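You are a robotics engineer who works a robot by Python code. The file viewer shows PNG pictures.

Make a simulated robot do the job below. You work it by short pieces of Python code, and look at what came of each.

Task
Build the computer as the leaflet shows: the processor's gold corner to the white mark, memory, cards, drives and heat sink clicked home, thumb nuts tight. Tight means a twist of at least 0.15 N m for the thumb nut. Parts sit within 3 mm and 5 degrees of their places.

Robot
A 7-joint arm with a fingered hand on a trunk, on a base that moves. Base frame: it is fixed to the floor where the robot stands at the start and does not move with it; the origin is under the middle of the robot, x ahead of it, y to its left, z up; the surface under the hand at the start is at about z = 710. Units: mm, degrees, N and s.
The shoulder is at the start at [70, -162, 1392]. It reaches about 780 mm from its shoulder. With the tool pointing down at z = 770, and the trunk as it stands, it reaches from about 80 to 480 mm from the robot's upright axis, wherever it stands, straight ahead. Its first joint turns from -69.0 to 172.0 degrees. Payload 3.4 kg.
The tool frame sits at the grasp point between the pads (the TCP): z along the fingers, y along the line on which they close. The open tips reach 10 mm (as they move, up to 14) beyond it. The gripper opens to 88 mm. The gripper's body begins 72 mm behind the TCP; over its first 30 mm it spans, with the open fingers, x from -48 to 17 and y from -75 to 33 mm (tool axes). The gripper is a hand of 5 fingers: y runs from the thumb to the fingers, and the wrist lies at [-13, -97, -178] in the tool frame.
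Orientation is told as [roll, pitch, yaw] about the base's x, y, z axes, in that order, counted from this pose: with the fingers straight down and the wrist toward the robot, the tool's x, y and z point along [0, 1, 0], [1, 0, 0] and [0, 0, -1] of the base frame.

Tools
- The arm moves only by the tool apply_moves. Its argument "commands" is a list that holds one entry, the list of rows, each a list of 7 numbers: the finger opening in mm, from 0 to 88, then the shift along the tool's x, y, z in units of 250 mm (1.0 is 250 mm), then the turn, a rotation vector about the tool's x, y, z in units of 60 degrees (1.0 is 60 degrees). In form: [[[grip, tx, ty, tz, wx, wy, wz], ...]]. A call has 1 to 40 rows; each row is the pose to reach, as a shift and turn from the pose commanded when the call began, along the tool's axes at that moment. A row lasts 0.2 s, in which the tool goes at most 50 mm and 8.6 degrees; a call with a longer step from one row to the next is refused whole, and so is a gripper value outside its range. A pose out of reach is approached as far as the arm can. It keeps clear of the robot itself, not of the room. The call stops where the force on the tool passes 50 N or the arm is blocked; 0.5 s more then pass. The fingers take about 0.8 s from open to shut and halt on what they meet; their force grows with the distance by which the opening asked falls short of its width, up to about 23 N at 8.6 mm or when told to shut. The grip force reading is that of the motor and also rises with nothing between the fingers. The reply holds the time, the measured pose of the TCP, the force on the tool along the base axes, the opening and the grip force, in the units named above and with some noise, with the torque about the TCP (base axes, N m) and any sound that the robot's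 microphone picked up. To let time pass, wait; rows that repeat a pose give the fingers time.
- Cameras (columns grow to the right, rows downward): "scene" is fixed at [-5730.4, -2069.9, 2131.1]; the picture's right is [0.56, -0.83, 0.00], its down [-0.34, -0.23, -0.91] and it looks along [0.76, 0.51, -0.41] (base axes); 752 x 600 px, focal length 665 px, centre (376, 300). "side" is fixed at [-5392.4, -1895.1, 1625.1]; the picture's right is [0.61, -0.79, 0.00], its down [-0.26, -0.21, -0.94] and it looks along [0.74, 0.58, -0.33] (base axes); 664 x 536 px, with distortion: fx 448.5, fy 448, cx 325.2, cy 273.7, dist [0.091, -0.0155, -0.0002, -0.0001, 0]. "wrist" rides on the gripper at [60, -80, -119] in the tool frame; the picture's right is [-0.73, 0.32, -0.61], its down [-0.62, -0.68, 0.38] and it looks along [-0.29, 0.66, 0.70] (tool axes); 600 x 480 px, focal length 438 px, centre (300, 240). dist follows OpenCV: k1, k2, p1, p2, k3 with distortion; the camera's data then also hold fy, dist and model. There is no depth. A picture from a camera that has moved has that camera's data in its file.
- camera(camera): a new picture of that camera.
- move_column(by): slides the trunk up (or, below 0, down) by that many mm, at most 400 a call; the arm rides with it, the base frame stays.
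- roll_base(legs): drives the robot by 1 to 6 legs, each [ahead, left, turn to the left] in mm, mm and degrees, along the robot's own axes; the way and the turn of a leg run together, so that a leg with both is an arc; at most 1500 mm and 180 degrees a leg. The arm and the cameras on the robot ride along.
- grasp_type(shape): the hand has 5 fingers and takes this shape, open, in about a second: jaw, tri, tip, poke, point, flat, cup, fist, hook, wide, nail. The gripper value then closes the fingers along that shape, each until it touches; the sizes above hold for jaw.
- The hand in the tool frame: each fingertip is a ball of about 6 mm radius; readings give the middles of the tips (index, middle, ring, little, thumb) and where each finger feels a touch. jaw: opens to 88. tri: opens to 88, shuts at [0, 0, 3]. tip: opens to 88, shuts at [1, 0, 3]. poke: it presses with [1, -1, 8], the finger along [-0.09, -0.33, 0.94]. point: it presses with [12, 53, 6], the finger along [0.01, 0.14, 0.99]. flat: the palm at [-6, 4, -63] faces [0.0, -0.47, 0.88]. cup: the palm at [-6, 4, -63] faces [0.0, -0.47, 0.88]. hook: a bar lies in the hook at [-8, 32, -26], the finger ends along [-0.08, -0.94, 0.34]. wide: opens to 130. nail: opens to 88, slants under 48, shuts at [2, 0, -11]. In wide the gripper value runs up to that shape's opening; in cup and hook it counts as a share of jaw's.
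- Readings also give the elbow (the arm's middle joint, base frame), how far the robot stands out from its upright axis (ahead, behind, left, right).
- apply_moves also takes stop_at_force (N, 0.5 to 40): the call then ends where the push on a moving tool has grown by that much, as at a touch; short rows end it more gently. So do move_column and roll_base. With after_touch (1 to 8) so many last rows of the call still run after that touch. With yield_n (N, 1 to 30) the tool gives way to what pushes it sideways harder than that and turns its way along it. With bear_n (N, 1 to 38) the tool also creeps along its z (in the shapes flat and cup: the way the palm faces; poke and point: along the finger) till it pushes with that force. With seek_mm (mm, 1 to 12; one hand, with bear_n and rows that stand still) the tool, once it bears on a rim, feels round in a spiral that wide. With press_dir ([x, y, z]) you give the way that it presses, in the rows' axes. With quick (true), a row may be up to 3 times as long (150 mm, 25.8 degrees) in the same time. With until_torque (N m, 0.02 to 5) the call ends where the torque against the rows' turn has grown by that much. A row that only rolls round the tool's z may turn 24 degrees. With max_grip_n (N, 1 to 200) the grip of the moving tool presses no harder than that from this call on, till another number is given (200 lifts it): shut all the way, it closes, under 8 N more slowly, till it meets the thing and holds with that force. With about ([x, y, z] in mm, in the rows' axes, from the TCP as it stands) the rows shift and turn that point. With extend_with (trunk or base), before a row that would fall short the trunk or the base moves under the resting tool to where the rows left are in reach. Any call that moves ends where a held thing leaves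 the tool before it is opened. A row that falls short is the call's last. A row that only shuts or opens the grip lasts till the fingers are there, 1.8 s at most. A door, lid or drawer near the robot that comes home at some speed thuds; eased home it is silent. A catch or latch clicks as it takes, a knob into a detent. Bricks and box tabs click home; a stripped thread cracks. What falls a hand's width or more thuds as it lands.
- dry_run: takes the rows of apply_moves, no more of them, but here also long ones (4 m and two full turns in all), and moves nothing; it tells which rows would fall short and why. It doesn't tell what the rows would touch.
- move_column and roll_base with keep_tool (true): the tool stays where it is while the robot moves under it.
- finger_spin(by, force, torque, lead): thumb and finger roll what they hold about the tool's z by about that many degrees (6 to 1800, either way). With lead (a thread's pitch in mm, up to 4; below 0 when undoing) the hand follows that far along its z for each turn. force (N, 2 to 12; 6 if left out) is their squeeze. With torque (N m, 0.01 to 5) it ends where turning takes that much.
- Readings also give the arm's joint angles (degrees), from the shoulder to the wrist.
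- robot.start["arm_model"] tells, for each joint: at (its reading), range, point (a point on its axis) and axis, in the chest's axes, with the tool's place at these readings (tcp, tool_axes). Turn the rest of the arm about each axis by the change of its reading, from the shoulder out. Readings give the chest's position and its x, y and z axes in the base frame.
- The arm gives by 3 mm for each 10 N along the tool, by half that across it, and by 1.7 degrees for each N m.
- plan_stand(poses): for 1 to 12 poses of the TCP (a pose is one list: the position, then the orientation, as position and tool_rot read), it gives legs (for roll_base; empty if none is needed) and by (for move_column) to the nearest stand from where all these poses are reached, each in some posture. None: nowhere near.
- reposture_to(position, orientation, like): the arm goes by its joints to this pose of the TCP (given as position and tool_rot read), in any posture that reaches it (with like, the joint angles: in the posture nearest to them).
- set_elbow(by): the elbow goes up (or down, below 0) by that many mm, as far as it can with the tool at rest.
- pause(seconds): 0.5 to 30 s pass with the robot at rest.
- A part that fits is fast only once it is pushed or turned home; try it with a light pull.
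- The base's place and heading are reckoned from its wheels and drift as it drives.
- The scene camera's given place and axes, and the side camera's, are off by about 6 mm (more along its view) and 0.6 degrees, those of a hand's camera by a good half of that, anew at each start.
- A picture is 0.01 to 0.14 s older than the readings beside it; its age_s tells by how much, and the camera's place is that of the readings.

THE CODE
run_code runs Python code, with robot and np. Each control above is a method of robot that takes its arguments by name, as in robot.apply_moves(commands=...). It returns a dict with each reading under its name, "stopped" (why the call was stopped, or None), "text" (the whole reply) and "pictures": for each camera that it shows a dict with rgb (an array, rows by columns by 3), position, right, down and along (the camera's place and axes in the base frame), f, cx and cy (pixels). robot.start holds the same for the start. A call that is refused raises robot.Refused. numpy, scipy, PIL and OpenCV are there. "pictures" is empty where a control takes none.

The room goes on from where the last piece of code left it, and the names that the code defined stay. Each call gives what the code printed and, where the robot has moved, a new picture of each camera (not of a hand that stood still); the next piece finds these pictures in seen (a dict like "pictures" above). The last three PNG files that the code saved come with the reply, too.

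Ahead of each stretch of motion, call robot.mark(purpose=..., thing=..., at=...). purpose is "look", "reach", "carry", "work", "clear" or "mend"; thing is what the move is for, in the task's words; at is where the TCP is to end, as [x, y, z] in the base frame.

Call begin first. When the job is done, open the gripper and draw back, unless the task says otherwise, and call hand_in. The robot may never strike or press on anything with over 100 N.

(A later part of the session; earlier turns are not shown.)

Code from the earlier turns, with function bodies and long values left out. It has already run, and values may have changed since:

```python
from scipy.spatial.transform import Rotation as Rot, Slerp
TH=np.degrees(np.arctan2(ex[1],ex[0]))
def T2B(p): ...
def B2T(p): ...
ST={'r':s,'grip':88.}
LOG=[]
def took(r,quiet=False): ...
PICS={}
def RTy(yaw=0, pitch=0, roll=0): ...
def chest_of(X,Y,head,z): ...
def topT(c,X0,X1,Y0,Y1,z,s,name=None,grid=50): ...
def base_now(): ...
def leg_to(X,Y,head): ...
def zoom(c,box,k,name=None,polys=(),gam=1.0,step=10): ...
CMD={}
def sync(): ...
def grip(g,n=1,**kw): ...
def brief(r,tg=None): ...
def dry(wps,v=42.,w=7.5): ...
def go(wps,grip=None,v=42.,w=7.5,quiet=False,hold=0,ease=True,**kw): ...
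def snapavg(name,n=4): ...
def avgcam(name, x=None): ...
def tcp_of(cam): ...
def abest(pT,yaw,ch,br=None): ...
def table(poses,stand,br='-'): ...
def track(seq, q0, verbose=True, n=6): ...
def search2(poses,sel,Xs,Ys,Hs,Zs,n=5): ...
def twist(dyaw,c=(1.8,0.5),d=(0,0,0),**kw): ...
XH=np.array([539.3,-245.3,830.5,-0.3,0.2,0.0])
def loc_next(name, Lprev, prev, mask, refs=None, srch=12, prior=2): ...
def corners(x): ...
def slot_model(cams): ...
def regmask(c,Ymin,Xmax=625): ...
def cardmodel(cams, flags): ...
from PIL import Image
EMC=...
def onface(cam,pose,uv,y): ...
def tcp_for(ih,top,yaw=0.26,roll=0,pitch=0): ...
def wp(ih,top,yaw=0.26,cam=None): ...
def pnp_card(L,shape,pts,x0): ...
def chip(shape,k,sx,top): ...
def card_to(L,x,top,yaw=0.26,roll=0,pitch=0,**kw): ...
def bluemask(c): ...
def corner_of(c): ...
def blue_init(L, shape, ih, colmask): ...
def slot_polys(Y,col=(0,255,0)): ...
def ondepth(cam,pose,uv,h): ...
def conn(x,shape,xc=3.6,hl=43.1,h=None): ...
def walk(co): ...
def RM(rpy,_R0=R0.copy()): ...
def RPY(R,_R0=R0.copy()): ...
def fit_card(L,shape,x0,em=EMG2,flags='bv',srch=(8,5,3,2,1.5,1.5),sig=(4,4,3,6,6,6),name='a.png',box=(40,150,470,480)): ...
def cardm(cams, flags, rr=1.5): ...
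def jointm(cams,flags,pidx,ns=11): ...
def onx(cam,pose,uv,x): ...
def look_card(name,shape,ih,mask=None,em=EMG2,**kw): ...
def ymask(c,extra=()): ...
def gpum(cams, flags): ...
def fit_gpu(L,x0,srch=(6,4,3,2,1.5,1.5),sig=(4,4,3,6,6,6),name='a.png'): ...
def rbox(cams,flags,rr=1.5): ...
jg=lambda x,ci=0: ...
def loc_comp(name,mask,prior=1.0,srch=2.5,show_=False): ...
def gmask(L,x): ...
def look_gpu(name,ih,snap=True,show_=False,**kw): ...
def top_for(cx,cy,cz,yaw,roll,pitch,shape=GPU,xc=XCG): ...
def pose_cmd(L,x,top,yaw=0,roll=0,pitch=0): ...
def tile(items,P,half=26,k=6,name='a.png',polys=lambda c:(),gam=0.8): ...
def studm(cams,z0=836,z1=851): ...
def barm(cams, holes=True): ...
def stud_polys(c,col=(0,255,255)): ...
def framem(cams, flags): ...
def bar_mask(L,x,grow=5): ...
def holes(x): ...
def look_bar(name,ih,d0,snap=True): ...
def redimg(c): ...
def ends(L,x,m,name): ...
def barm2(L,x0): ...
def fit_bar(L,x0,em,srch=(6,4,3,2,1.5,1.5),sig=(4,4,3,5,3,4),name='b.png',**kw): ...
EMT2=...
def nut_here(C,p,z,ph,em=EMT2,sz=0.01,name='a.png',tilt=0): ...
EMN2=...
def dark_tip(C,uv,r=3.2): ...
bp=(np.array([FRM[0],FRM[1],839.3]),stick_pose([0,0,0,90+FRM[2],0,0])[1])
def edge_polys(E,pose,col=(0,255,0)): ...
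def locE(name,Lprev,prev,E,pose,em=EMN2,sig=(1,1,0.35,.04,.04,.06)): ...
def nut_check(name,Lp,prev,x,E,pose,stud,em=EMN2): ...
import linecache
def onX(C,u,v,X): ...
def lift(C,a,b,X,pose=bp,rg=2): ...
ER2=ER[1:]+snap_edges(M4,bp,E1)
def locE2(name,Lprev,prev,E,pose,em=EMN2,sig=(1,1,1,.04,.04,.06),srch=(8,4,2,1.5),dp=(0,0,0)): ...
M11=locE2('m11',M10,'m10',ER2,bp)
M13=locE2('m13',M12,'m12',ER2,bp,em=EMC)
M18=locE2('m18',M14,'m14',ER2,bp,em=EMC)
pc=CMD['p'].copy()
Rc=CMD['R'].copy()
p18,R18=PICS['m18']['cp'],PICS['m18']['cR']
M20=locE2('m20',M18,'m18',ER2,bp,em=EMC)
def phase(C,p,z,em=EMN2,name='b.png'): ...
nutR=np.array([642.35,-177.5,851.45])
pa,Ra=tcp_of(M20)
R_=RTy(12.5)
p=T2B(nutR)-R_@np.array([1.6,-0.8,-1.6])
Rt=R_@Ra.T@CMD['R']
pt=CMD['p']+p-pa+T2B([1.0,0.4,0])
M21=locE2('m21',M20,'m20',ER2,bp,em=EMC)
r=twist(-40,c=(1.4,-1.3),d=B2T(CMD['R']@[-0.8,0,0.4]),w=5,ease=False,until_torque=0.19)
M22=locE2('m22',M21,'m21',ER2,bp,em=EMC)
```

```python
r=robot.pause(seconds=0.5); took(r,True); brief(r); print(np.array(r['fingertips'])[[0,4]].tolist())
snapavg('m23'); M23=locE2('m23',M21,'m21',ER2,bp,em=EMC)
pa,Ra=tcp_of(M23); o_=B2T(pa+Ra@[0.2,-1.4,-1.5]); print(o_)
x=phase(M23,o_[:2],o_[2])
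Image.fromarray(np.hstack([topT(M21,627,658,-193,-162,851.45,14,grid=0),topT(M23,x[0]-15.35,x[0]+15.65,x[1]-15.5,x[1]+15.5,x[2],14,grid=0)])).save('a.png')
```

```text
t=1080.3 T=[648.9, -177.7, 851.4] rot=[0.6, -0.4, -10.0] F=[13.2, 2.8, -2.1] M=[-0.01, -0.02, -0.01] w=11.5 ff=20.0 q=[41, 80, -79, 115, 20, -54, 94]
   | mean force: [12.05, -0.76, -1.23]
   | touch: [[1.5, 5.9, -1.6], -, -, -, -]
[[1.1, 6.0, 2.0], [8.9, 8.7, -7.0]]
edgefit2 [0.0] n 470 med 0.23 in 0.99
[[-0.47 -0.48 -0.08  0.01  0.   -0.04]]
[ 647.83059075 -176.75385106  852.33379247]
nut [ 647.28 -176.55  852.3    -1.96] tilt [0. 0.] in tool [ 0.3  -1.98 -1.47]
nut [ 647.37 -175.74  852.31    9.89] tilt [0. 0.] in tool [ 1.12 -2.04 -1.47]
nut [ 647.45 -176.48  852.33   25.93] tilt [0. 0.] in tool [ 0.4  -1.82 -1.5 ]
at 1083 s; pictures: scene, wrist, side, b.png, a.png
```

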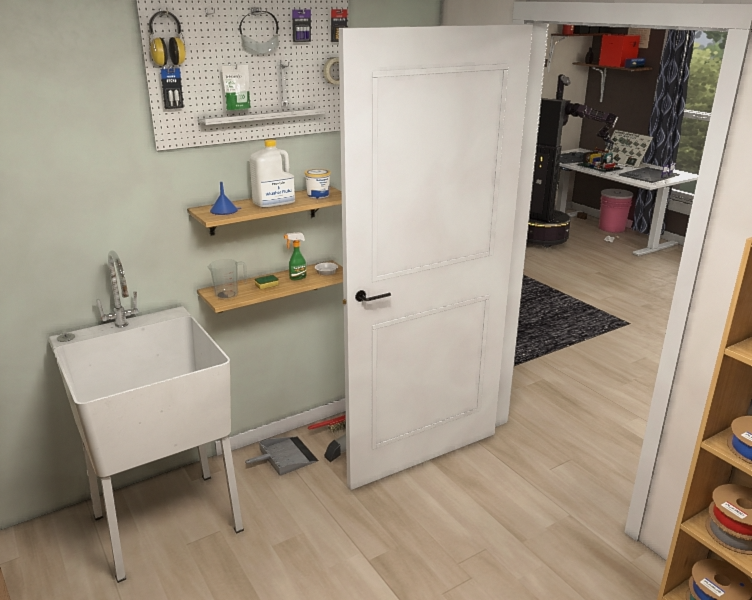

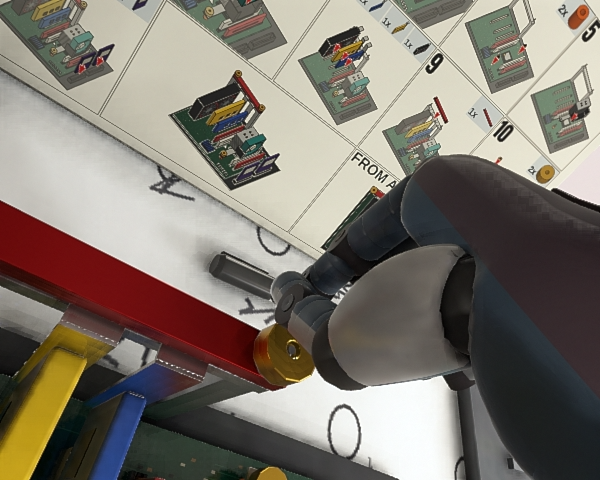

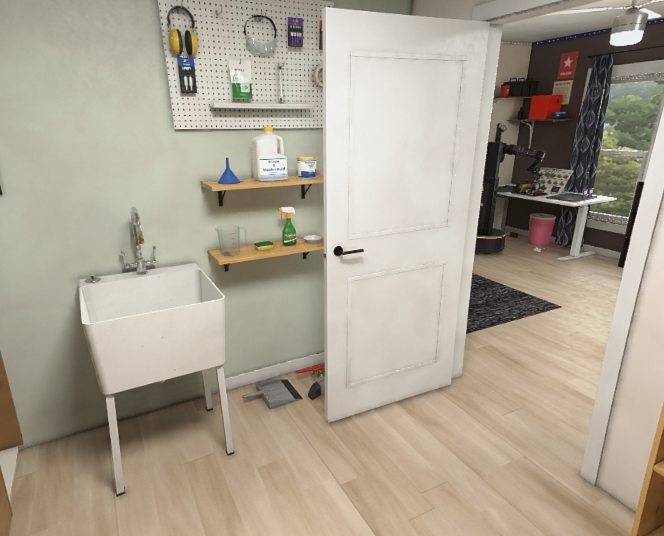

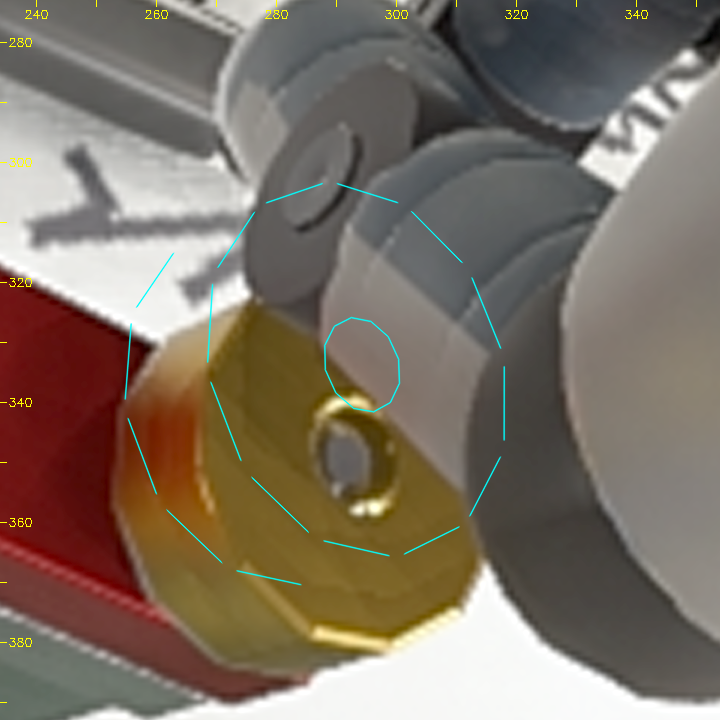

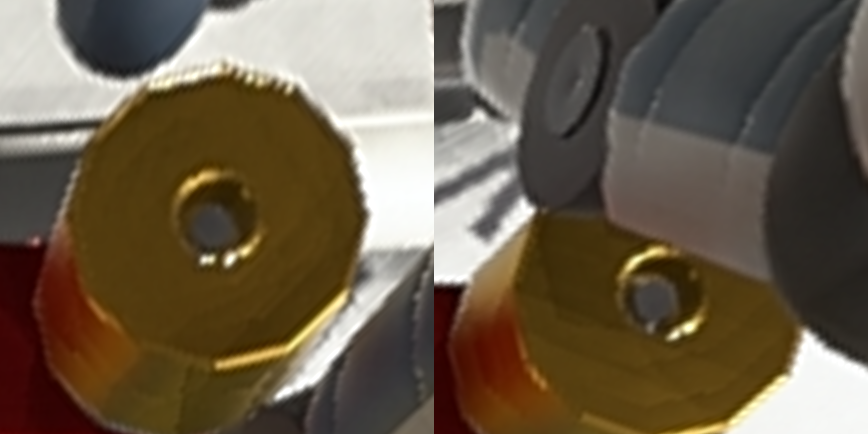

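```python
robot.mark(purpose='clear',thing='thumb nut',at=[float(v) for v in CMD['p']+T2B([0,0,35])])
pc=CMD['p'].copy(); Rc=CMD['R'].copy()
r=go([(pc+T2B([7,1,4]),Rc,0),(pc+T2B([6,0,15]),Rc,2),(pc+T2B([-6,-6,36]),RTy(0),30)],v=9,w=7,hold=1,max_grip_n=200)
snapavg('m24'); M24=locE2('m24',M21,'m21',ER2,bp,em=EMC)
x=phase(M24,nutR[:2],851.45)
Image.fromarray(np.hstack([topT(Lx,627,658,-193,-162,851.45,14,grid=0) for Lx in (M20,M21,M24)])).save('a.png')
```

```text
t=1085.0 T=[636.9, -185.8, 886.2] rot=[-0.2, -0.2, -0.5] F=[0.3, 0.3, 0.0] M=[-0.01, -0.0, 0.0] w=26.8 ff=0.0 q=[42, 88, -78, 119, 26, -47, 82] err=[-1.2, -3.1, -1.2]
edgefit2 [0.0] n 433 med 0.01 in 0.94
[[ 0.05 -0.37  0.3  -0.    0.   -0.02]]
nut [ 642.46 -177.45  851.39   -1.97] tilt [0. 0.] in tool [ 7.45  3.83 33.75]
nut [ 642.42 -177.44  851.41    0.23] tilt [0. 0.] in tool [ 7.46  3.8  33.72]
nut [ 642.46 -177.46  851.4    26.19] tilt [0. 0.] in tool [ 7.44  3.83 33.74]
at 1085 s; pictures: scene, wrist, side, b.png, a.png
```

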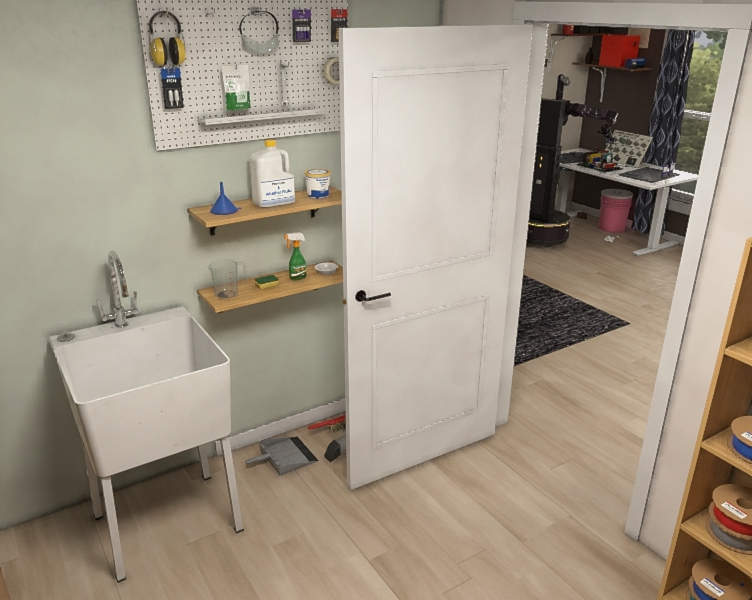

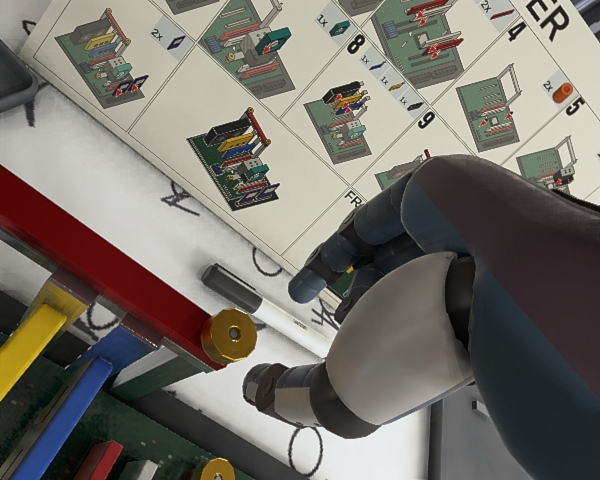

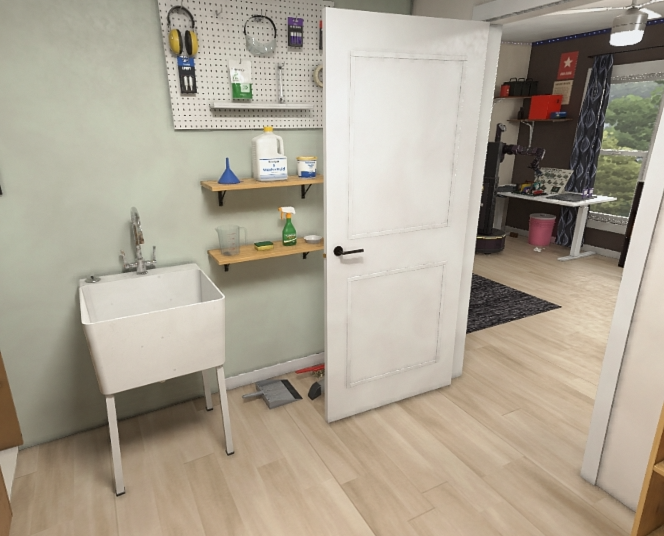

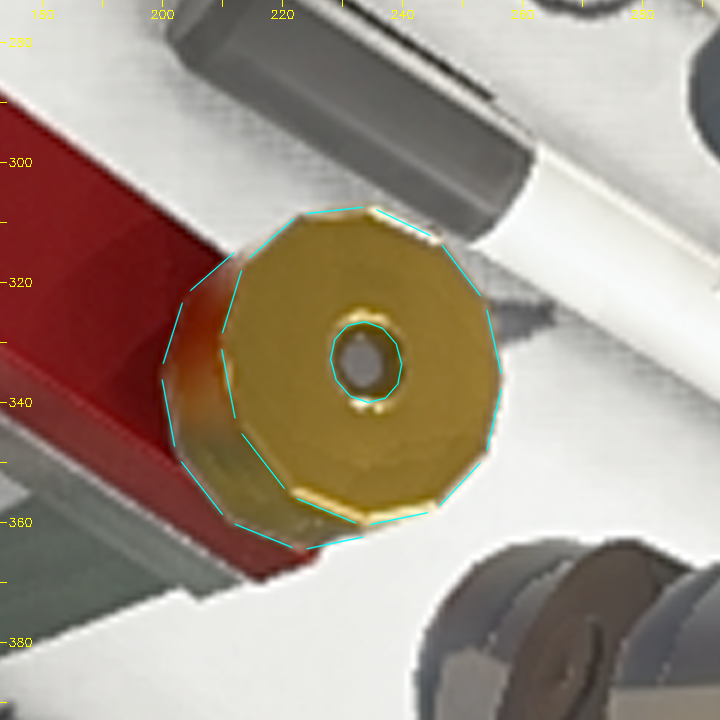

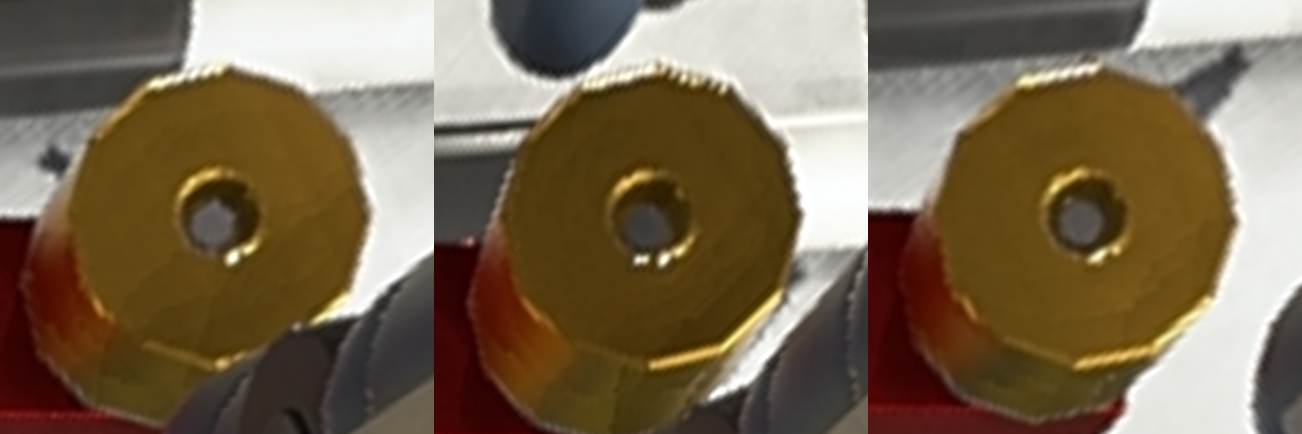

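```python
import re
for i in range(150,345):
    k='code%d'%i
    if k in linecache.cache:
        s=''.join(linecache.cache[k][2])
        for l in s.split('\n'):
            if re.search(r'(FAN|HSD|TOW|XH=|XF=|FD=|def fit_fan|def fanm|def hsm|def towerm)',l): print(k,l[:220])
print(XH)
for e in LOG:
    if 'position' in e and (462<e['time_s']<478 or 683<e['time_s']<690): print(e['time_s'],B2T(e['position']).round(1),(RPY(RM(e['tool_rot']))-[0,0,TH]).round(1)[2],np.round(e['joint angles']),B2T([*e['robot x, y, heading'][:2],0]).round(1),round(e['robot x, y, heading'][2]-TH,1),e['chest position'][2])
```

```text
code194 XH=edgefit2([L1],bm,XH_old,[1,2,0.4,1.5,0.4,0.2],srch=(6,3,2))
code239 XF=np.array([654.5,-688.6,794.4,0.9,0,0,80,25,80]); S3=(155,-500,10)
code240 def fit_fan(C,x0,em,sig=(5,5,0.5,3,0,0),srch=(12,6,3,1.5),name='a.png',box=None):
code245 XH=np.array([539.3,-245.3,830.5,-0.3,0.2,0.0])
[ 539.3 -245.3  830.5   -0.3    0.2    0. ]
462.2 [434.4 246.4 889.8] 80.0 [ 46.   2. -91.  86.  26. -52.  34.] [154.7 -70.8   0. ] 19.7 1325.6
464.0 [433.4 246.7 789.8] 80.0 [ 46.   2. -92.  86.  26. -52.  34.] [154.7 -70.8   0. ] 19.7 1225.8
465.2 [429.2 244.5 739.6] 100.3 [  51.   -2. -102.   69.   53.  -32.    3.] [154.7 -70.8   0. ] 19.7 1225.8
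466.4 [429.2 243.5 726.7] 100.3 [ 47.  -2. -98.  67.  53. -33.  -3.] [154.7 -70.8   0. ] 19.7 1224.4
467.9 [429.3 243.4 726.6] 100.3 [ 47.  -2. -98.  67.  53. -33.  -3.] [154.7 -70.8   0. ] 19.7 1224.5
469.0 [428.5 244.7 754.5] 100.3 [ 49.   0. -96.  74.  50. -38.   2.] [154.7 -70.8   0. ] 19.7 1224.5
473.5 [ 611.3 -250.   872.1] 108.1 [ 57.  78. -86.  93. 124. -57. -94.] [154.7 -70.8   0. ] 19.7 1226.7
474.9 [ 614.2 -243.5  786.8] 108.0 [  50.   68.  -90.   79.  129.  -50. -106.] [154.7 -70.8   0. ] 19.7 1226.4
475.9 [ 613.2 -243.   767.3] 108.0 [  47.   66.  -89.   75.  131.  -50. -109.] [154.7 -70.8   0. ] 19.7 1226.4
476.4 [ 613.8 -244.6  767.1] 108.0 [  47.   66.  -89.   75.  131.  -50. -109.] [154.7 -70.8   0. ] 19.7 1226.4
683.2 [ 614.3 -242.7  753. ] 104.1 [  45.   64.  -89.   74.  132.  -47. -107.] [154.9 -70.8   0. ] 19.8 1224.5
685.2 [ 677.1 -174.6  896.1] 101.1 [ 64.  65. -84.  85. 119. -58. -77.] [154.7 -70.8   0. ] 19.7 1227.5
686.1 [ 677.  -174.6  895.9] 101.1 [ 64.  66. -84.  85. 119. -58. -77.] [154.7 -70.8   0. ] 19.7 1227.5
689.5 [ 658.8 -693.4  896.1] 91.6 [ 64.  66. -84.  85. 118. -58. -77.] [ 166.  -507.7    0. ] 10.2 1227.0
at 1085 s; pictures: none, as the robot has not moved
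```

```python
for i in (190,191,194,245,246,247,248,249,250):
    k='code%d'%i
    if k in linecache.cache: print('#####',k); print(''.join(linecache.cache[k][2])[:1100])
Image.fromarray(np.vstack([np.hstack([PICS[k]['rgb'] for k in ks]) for ks in (['n2e','n2f','n2F'],['f6','f7','f8'])])).save('a.png')
```

```text
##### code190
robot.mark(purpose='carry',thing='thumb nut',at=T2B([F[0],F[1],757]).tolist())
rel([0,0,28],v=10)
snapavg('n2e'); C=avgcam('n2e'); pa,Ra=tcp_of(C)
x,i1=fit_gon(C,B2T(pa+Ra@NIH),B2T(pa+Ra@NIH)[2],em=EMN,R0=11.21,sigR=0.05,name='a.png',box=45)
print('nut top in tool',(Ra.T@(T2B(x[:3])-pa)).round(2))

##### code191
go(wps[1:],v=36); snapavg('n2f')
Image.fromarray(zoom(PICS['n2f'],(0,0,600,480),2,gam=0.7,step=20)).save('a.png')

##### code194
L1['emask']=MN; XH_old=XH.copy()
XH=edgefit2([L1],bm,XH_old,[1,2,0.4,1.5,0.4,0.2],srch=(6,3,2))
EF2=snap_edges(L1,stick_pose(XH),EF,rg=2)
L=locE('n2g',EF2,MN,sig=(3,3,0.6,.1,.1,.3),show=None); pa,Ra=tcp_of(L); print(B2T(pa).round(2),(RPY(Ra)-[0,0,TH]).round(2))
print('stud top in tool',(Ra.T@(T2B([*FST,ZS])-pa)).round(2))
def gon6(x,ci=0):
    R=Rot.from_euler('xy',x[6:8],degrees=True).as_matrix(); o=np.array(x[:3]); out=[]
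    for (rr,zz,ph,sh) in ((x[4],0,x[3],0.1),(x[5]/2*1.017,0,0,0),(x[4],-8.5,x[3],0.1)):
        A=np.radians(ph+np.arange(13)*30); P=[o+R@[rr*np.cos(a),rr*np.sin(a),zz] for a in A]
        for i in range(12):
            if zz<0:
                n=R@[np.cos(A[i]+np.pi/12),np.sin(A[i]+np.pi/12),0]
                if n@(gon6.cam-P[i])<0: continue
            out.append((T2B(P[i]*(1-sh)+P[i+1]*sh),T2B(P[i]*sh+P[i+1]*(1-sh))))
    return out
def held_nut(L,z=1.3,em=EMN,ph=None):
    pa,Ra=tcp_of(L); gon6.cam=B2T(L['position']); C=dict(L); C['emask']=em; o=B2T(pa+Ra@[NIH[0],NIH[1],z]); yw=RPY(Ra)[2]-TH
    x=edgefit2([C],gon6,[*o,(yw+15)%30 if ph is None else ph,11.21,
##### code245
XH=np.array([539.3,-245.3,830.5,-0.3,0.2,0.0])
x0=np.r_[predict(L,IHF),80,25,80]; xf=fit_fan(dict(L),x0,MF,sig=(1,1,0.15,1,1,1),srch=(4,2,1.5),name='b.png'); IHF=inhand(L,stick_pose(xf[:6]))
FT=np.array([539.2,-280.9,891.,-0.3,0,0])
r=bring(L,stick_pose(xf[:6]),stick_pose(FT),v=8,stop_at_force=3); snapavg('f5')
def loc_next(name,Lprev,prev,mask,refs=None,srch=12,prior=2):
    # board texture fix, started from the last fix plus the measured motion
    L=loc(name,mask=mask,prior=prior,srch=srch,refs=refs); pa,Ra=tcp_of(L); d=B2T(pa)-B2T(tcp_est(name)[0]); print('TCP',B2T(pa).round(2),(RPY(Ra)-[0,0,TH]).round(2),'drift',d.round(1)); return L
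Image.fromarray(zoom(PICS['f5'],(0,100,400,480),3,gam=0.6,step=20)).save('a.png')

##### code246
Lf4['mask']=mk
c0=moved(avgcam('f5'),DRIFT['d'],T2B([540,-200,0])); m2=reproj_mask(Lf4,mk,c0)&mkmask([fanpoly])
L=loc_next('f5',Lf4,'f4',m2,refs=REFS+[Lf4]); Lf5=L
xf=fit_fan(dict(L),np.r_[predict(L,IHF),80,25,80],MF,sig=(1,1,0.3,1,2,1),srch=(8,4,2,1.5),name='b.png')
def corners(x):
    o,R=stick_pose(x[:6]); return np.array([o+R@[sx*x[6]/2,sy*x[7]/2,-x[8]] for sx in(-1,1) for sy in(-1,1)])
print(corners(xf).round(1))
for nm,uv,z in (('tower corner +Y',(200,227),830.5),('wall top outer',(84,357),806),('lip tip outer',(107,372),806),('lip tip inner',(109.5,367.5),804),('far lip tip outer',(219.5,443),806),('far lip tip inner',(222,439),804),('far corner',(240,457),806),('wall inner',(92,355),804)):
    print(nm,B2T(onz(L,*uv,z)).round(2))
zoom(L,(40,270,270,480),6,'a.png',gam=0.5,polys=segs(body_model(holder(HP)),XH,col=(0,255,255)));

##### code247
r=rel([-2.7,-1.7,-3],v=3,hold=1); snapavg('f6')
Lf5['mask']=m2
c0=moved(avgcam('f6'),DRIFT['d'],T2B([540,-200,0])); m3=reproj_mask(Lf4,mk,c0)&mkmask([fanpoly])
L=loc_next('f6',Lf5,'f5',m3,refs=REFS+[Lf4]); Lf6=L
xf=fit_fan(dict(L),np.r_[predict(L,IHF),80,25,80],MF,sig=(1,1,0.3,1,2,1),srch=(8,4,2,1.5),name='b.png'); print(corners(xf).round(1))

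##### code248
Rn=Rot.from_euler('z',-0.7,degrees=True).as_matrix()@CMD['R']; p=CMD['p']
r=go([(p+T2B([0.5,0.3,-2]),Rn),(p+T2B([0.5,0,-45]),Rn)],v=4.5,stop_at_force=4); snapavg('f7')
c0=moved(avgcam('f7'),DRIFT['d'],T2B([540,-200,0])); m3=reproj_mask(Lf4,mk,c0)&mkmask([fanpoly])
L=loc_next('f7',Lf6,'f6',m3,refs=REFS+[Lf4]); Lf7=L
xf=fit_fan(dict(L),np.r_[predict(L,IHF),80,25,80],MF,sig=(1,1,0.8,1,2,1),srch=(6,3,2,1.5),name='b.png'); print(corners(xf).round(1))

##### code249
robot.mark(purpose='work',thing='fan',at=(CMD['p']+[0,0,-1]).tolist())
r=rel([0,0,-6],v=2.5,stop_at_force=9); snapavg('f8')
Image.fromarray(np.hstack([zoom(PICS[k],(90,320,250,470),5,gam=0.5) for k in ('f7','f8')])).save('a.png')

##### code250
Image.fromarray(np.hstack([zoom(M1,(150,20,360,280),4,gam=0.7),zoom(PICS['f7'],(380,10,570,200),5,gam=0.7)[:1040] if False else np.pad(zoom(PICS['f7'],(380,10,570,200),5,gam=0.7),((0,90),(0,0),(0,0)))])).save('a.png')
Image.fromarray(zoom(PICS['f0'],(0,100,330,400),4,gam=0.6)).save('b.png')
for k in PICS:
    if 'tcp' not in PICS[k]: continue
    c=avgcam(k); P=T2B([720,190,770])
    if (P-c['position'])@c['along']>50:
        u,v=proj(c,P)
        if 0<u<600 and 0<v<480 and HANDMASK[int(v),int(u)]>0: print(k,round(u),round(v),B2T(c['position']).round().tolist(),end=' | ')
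at 1085 s; pictures: a.png
```

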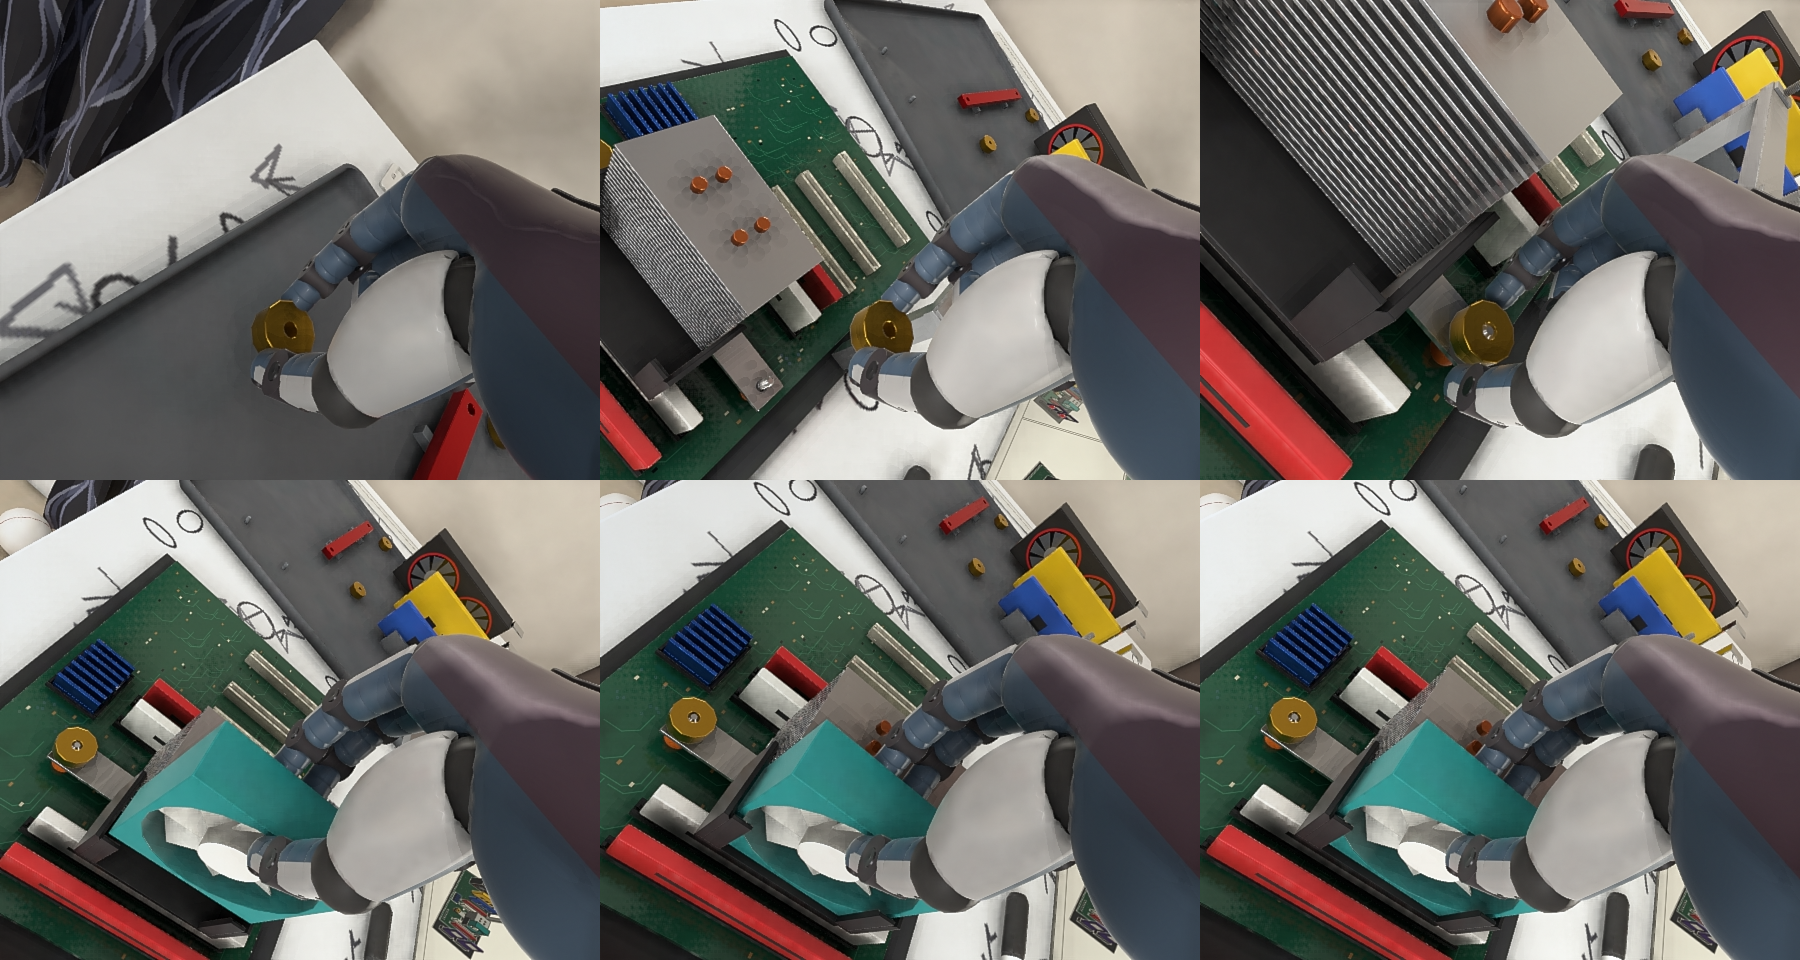

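```python
FN=np.array([615.3,-243.2,753.5])
P={'fn':([615.3,-243.2,752],[113,103,90,80]),'up':([615,-243,890],[0,30,60,103])}
for st in [(149.1,54.5,18,1229),(154.7,-70.8,19.7,1229),(155,-150,18,1229),(155,-220,18,1229)]:
    print(st); table(P,st)
sel=lambda o:o[:,5]<0
print('d2 pick'); _=search2([([818,-739,797],95.5),([818,-739,860],95.5),([712,-749,797],95.5)],sel,[150,165],[-560,-530,-500],[0,10,20,30,40,50,60],[1080,1130,1180,1229],n=8)
print('bays'); _=search2([([576.5,-354,797],90),([481.5,-354,797],90),([576.5,-354,860],90),([481.5,-354,860],90)],sel,[120,150,165],[-300,-250,-200,-150,-100],[0,10,20,30,40],[1130,1180,1229],n=8)
```

```text
(149.1, 54.5, 18, 1229)
  fn 113:9 103:14 90:21 80:26
  up 0:26 30:37 60:27 103:15
(154.7, -70.8, 19.7, 1229)
  fn 113:27 103:31 90:38 80:45
  up 0:14 30:20 60:31 103:30
(155, -150, 18, 1229)
  fn 113:32 103:39 90:46 80:55
  up 0:11 30:17 60:27 103:34
(155, -220, 18, 1229)
  fn 113:37 103:43 90:52 80:56
  up 0:7 30:18 60:26 103:39
d2 pick
bays
(32, (120, -200, 0, 1229), [[63, 45, -99, 77, 120, -43, -82, 38, 1118], [51, 58, -91, 102, 98, -38, -64, 42, 1111], [74, 50, -105, 88, 120, -44, -74, 37, 1163], [74, 62, -111, 112, 104, -34, -59, 32, 1174]])
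(30, (120, -300, 0, 1229), [[65, 34, -103, 80, 110, -36, -63, 44, 1111], [55, 45, -97, 104, 79, -35, -37, 40, 1090], [75, 38, -107, 91, 110, -37, -55, 40, 1156], [73, 47, -110, 114, 82, -32, -27, 30, 1153]])
(30, (120, -250, 0, 1229), [[66, 40, -105, 80, 119, -37, -74, 42, 1121], [50, 52, -89, 104, 87, -38, -51, 40, 1092], [72, 45, -102, 90, 112, -42, -63, 39, 1151], [77, 54, -115, 114, 94, -29, -43, 30, 1173]])
(29, (120, -150, 0, 1229), [[64, 49, -101, 73, 128, -47, -92, 34, 1126], [61, 62, -105, 98, 116, -35, -82, 42, 1142], [76, 54, -108, 84, 128, -47, -85, 34, 1172], [79, 67, -118, 107, 117, -36, -75, 29, 1191]])
(27, (120, -200, 0, 1180), [[71, 49, -104, 86, 120, -44, -75, 37, 1103], [70, 61, -109, 110, 103, -34, -60, 34, 1114], [84, 52, -110, 94, 123, -45, -70, 36, 1150], [89, 64, -120, 117, 108, -35, -56, 27, 1164]])
(26, (120, -200, 10, 1229), [[59, 59, -98, 84, 123, -38, -83, 41, 1133], [10, 64, -44, 106, 89, -47, -64, 34, 1083], [75, 64, -109, 94, 123, -39, -76, 38, 1179], [5, 67, -30, 116, 89, -55, -56, 26, 1100]])
(26, (150, -200, 0, 1229), [[65, 49, -106, 86, 120, -37, -79, 41, 1130], [54, 61, -99, 108, 95, -32, -60, 36, 1124], [72, 55, -103, 96, 114, -42, -68, 39, 1161], [71, 66, -109, 118, 96, -33, -53, 26, 1171]])
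(26, (150, -150, 0, 1229), [[61, 54, -99, 82, 122, -44, -88, 37, 1127], [25, 64, -61, 104, 96, -48, -73, 33, 1095], [74, 59, -107, 92, 123, -44, -81, 37, 1173], [22, 69, -50, 114, 95, -55, -65, 26, 1115]])
at 1085 s; pictures: none, as the robot has not moved
```

```python
st=(149.1,54.5,18,1229); ch=chest_of(*st)
for y in (113,103,90,80): print(y,abest([615.3,-243.2,752],y,ch,'-').round())
q0=ST['r']['joint angles']
seq=[(st,[638,-183,887],0),(st,[628,-215,905],50),(st,[617,-240,895],103),(st,[615.3,-243.2,800],103),(st,[615.3,-243.2,752],103),(st,[615.3,-243.2,752],80)]
_=track(seq,q0)
W=[(T2B(p),RTy(y)) for _,p,y in seq[1:]]
dry(W)
st2=(155,-120,18,1229)
_=track([(st,[638,-183,887],0),(st2,[628,-215,905],50),(st2,[617,-240,895],103),(st2,[615.3,-243.2,752],103),(st2,[615.3,-243.2,752],80)],q0)
```

```text
113 [  49.   57. -100.   38.  148.  -71. -140.   10. 1102.]
103 [  43.   61.  -89.   44.  145.  -66. -132.   15. 1104.]
90 [  33.   65.  -75.   52.  142.  -58. -120.   22. 1105.]
80 [  21.   67.  -58.   58.  137.  -52. -110.   27. 1101.]
jump [ 42.  88. -78. 119.  26. -47.  82.] [ -15.   88.  -20.  118.   29.  -40.   73.   26. 1206.]
jump [-63. 121.  -6.  75.   7.  58.  36.] [  17.   73.  -34.   71.  -62.   77.   74.    4. 1137.]
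[-39, 117, -22, 101, 44, 19, 43, 27, 1313]
[-63, 121, -6, 75, 7, 58, 36, 3, 1277]
[20, 65, -40, 59, -65, 75, 65, 6, 1100]
[25, 57, -45, 44, -65, 75, 57, 6, 1071]
[16, 65, -48, 58, -50, 54, 73, 27, 1092]
every row is in reach

[65, 76, -94, 119, 54, -34, 26, 25, 1186]
[77, 71, -105, 98, 123, -48, -79, 33, 1194]
[50, 57, -93, 75, 128, -43, -99, 36, 1105]
[43, 62, -87, 85, 118, -25, -73, 46, 1107]
at 1085 s; pictures: scene, wrist, side
```

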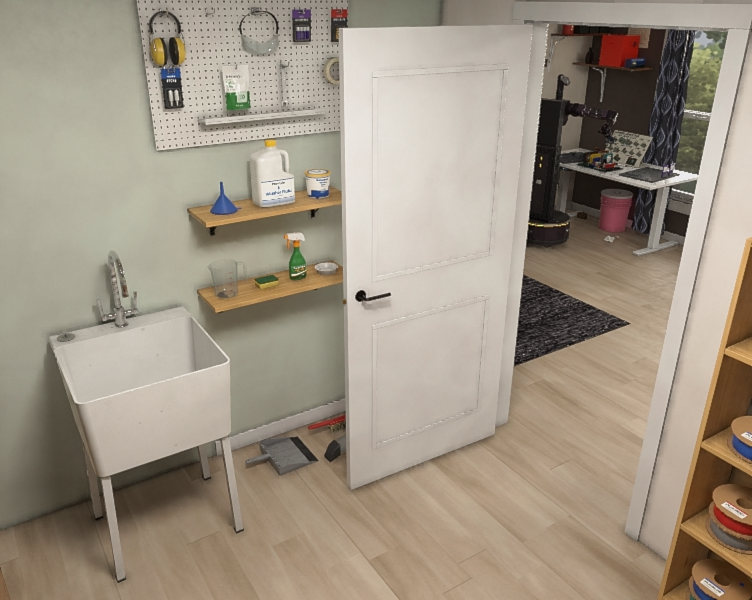

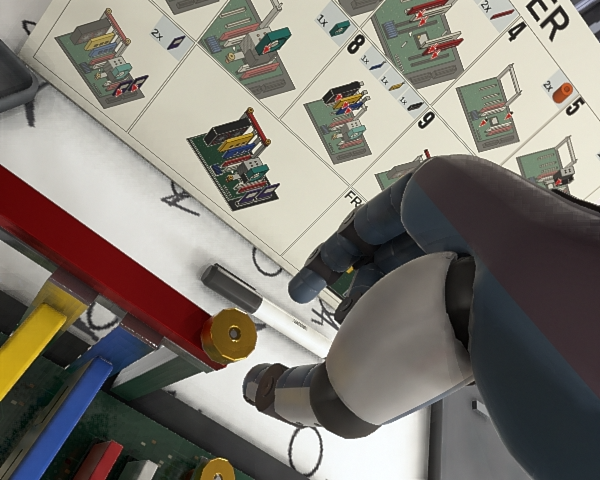

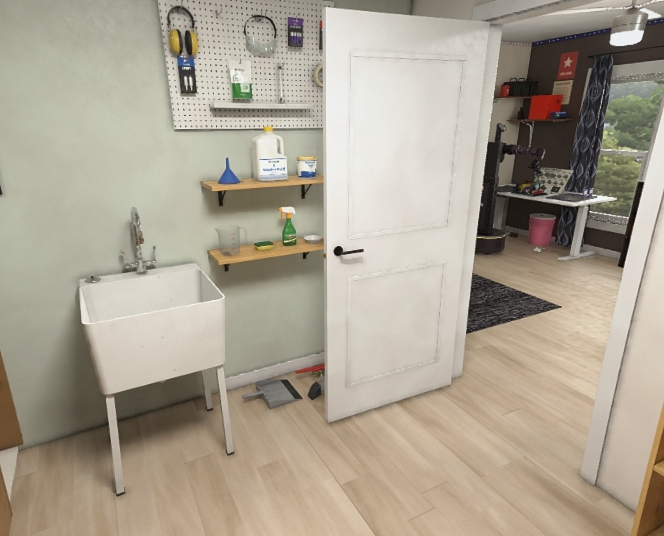

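```python
st2=(155,-62,19,1229)
_=track([(st,[638,-183,887],0),(st2,[638,-183,887],0),(st2,[630,-210,905],45),(st2,[618,-242,890],103),(st2,[615.3,-243.2,752],103),(st2,[615.3,-243.2,752],80)],q0)
robot.mark(purpose='mend',thing='thumb nut',at=T2B([615.3,-243.2,752]).tolist())
r=robot.roll_base(legs=[leg_to(*st2[:3])],keep_tool=True); took(r,True); brief(r); sync(); print(base_now())
W=[(T2B([630,-210,905]),RTy(45),30),(T2B([618,-243,890]),RTy(103),30)]
rr=dry(W+[(T2B([615.3,-243.2,752]),RTy(103),30),(T2B([615.3,-243.2,752]),RTy(80),30)])
```

```text
[48, 71, -80, 126, 23, -69, 89, 12, 1150]
[70, 85, -101, 118, 58, -28, 23, 26, 1206]
[80, 77, -111, 93, 130, -52, -93, 29, 1204]
[53, 62, -102, 70, 142, -45, -114, 22, 1124]
[47, 68, -97, 80, 144, -27, -99, 20, 1130]
t=1088.0 T=[639.1, -179.9, 886.3] rot=[-0.6, 0.1, -0.4] F=[-0.2, 0.5, 1.0] M=[0.0, 0.0, 0.0] w=27.0 ff=0.0 q=[44, 71, -75, 126, 23, -71, 87]
(np.float64(154.79076971058495), np.float64(-59.47392380198793), np.float64(19.069074219934812))
every row is in reach
at 1088 s; pictures: scene, wrist, side
```

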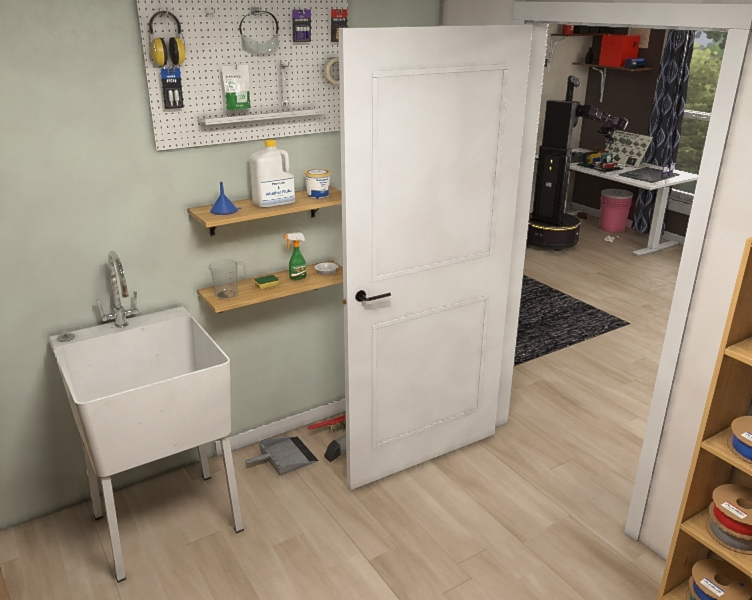

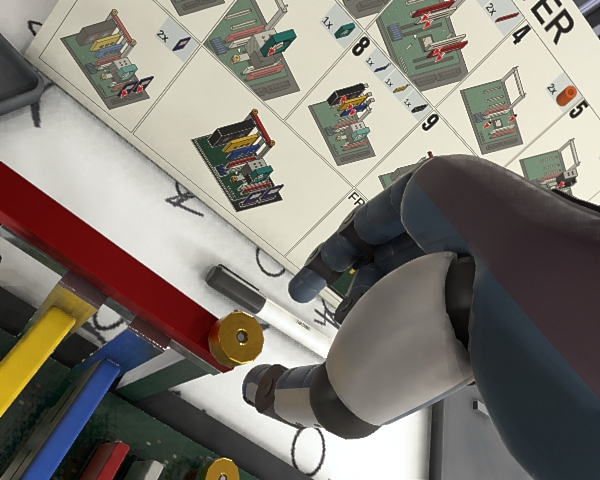

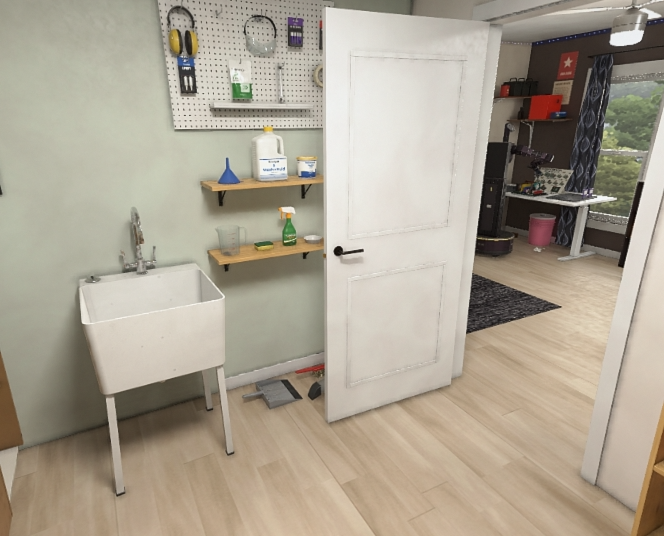

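```python
W=[(T2B([630,-210,903]),RTy(45),30),(T2B([619,-243,885]),RTy(100),30),(T2B([617,-243.5,802]),RTy(103),30)]
r=go(W,v=30,hold=1)
snapavg('o1'); O1=avgcam('o1'); x=nut_here(O1,FN[:2],753.5,28,em=EMT2,sz=0.3,name='b.png')
zoom(O1,(0,0,600,480),2,'a.png',gam=0.7,step=20);
```

```text
t=1092.2 T=[615.1, -244.6, 802.2] rot=[-0.1, 0.0, 102.9] F=[-0.2, 0.1, 0.4] M=[-0.01, -0.0, -0.03] w=27.0 ff=0.0 q=[44, 70, -80, 81, 125, -52, -100] err=[-1.9, -1.1, 0.2]
nut [ 615.26 -244.23  753.61   25.79] tilt [0. 0.] in tool [ 1.02 -0.   48.72]
at 1092 s; pictures: scene, wrist, side, b.png, a.png
```

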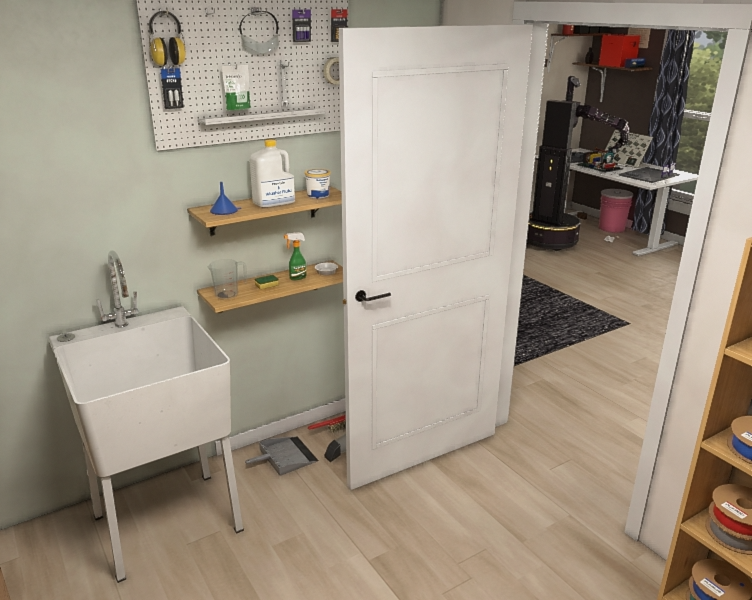

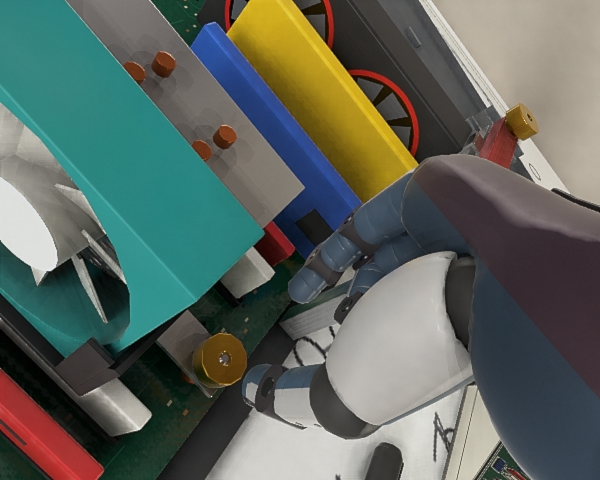

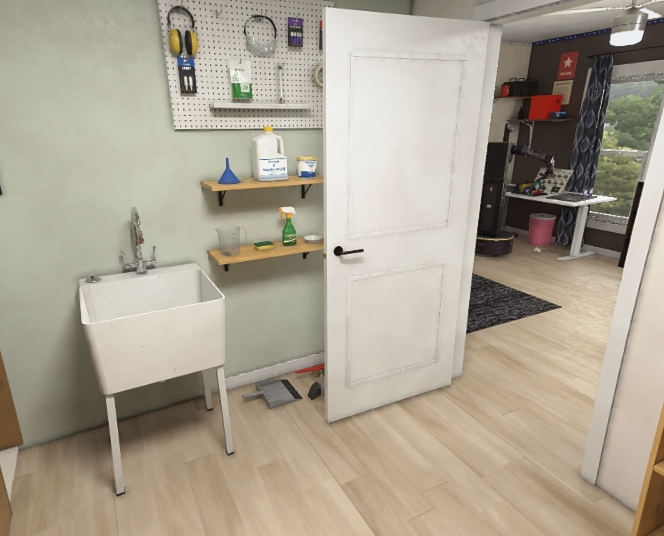

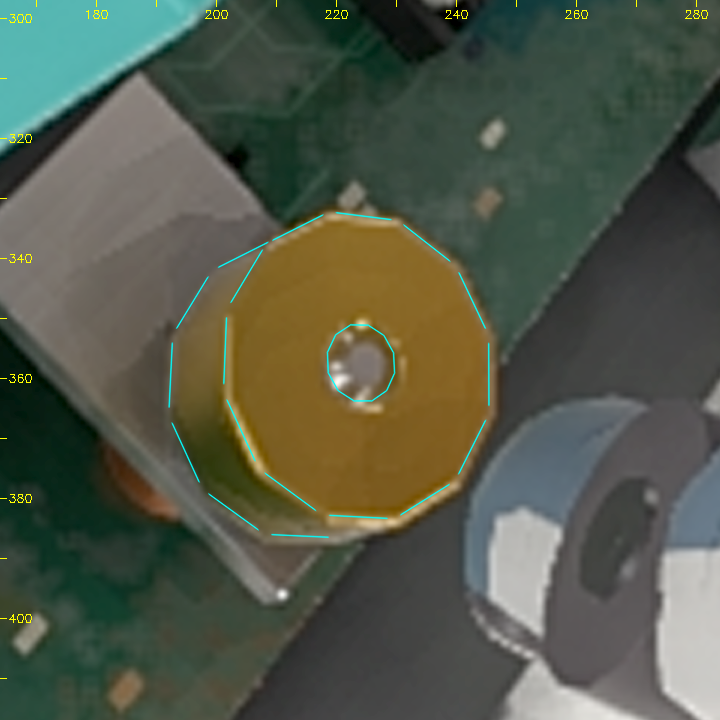

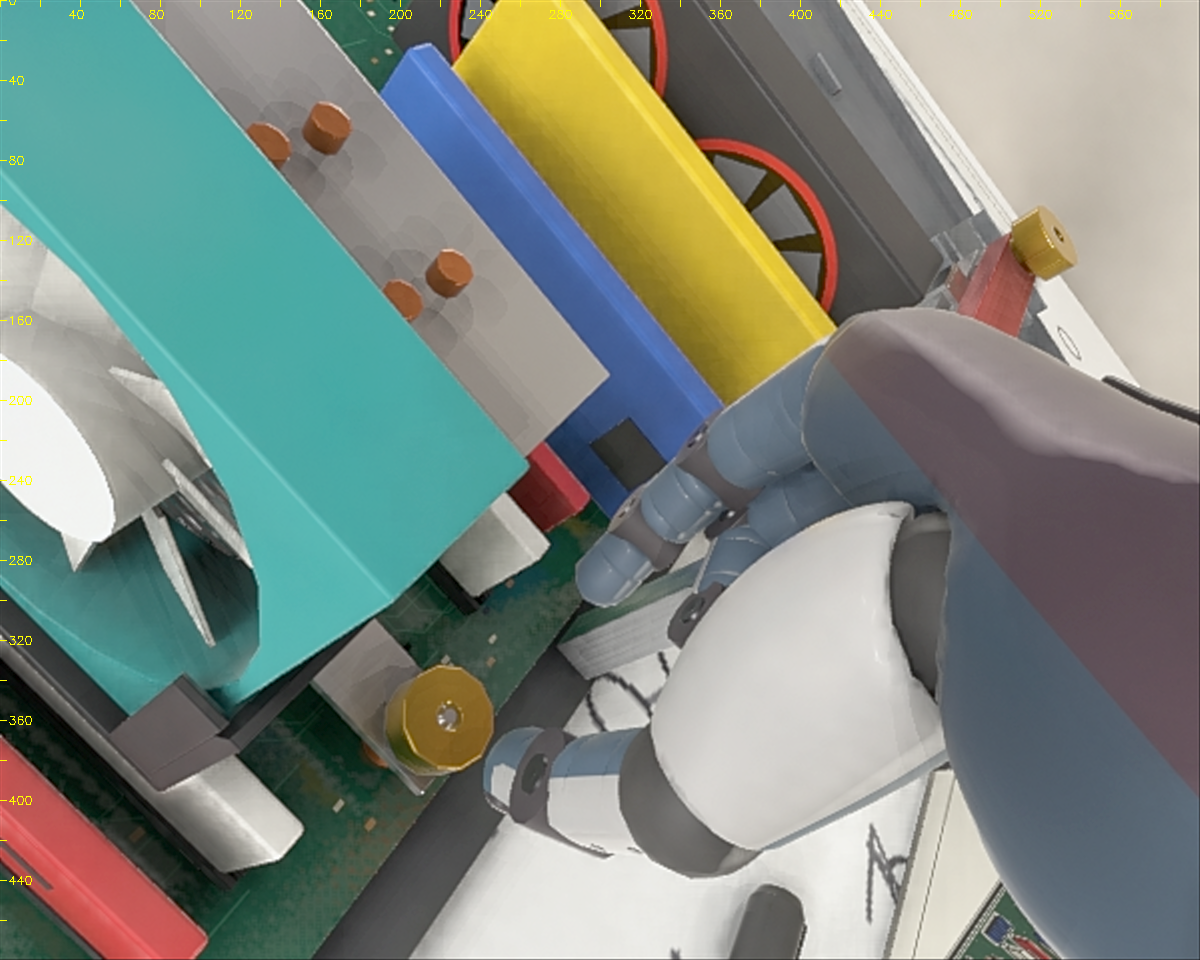

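```python
pa,Ra=tcp_of(O1); xo=x.copy(); pt=T2B(xo[:3])-Ra@np.array([1.2,-0.9,-1.0])
p1=CMD['p']+pt-pa
r=go([(p1+[0,0,18],CMD['R'],31),(p1,CMD['R'],31)],v=9,hold=1,stop_at_force=3)
snapavg('o2'); O2=avgcam('o2')
for z0 in (752.5,754.5):
    pa,Ra=tcp_of(O2); x=nut_here(O2,xo[:2],z0,26,em=EMT2,sz=2,name='b.png')
```

```text
t=1094.6 T=[615.6, -240.8, 752.4] rot=[-0.1, 0.0, 102.9] F=[0.4, 0.3, 0.2] M=[-0.01, -0.04, -0.01] w=29.6 ff=0.1 q=[40, 63, -79, 71, 127, -50, -106] err=[-1.4, 1.7, 0.1]
nut [ 615.47 -244.93  754.7    27.94] tilt [0. 0.] in tool [ 1.85 -4.18 -2.26]
nut [ 615.39 -245.12  754.96   27.99] tilt [0. 0.] in tool [ 1.97 -4.34 -2.52]
at 1095 s; pictures: scene, wrist, side, b.png
```

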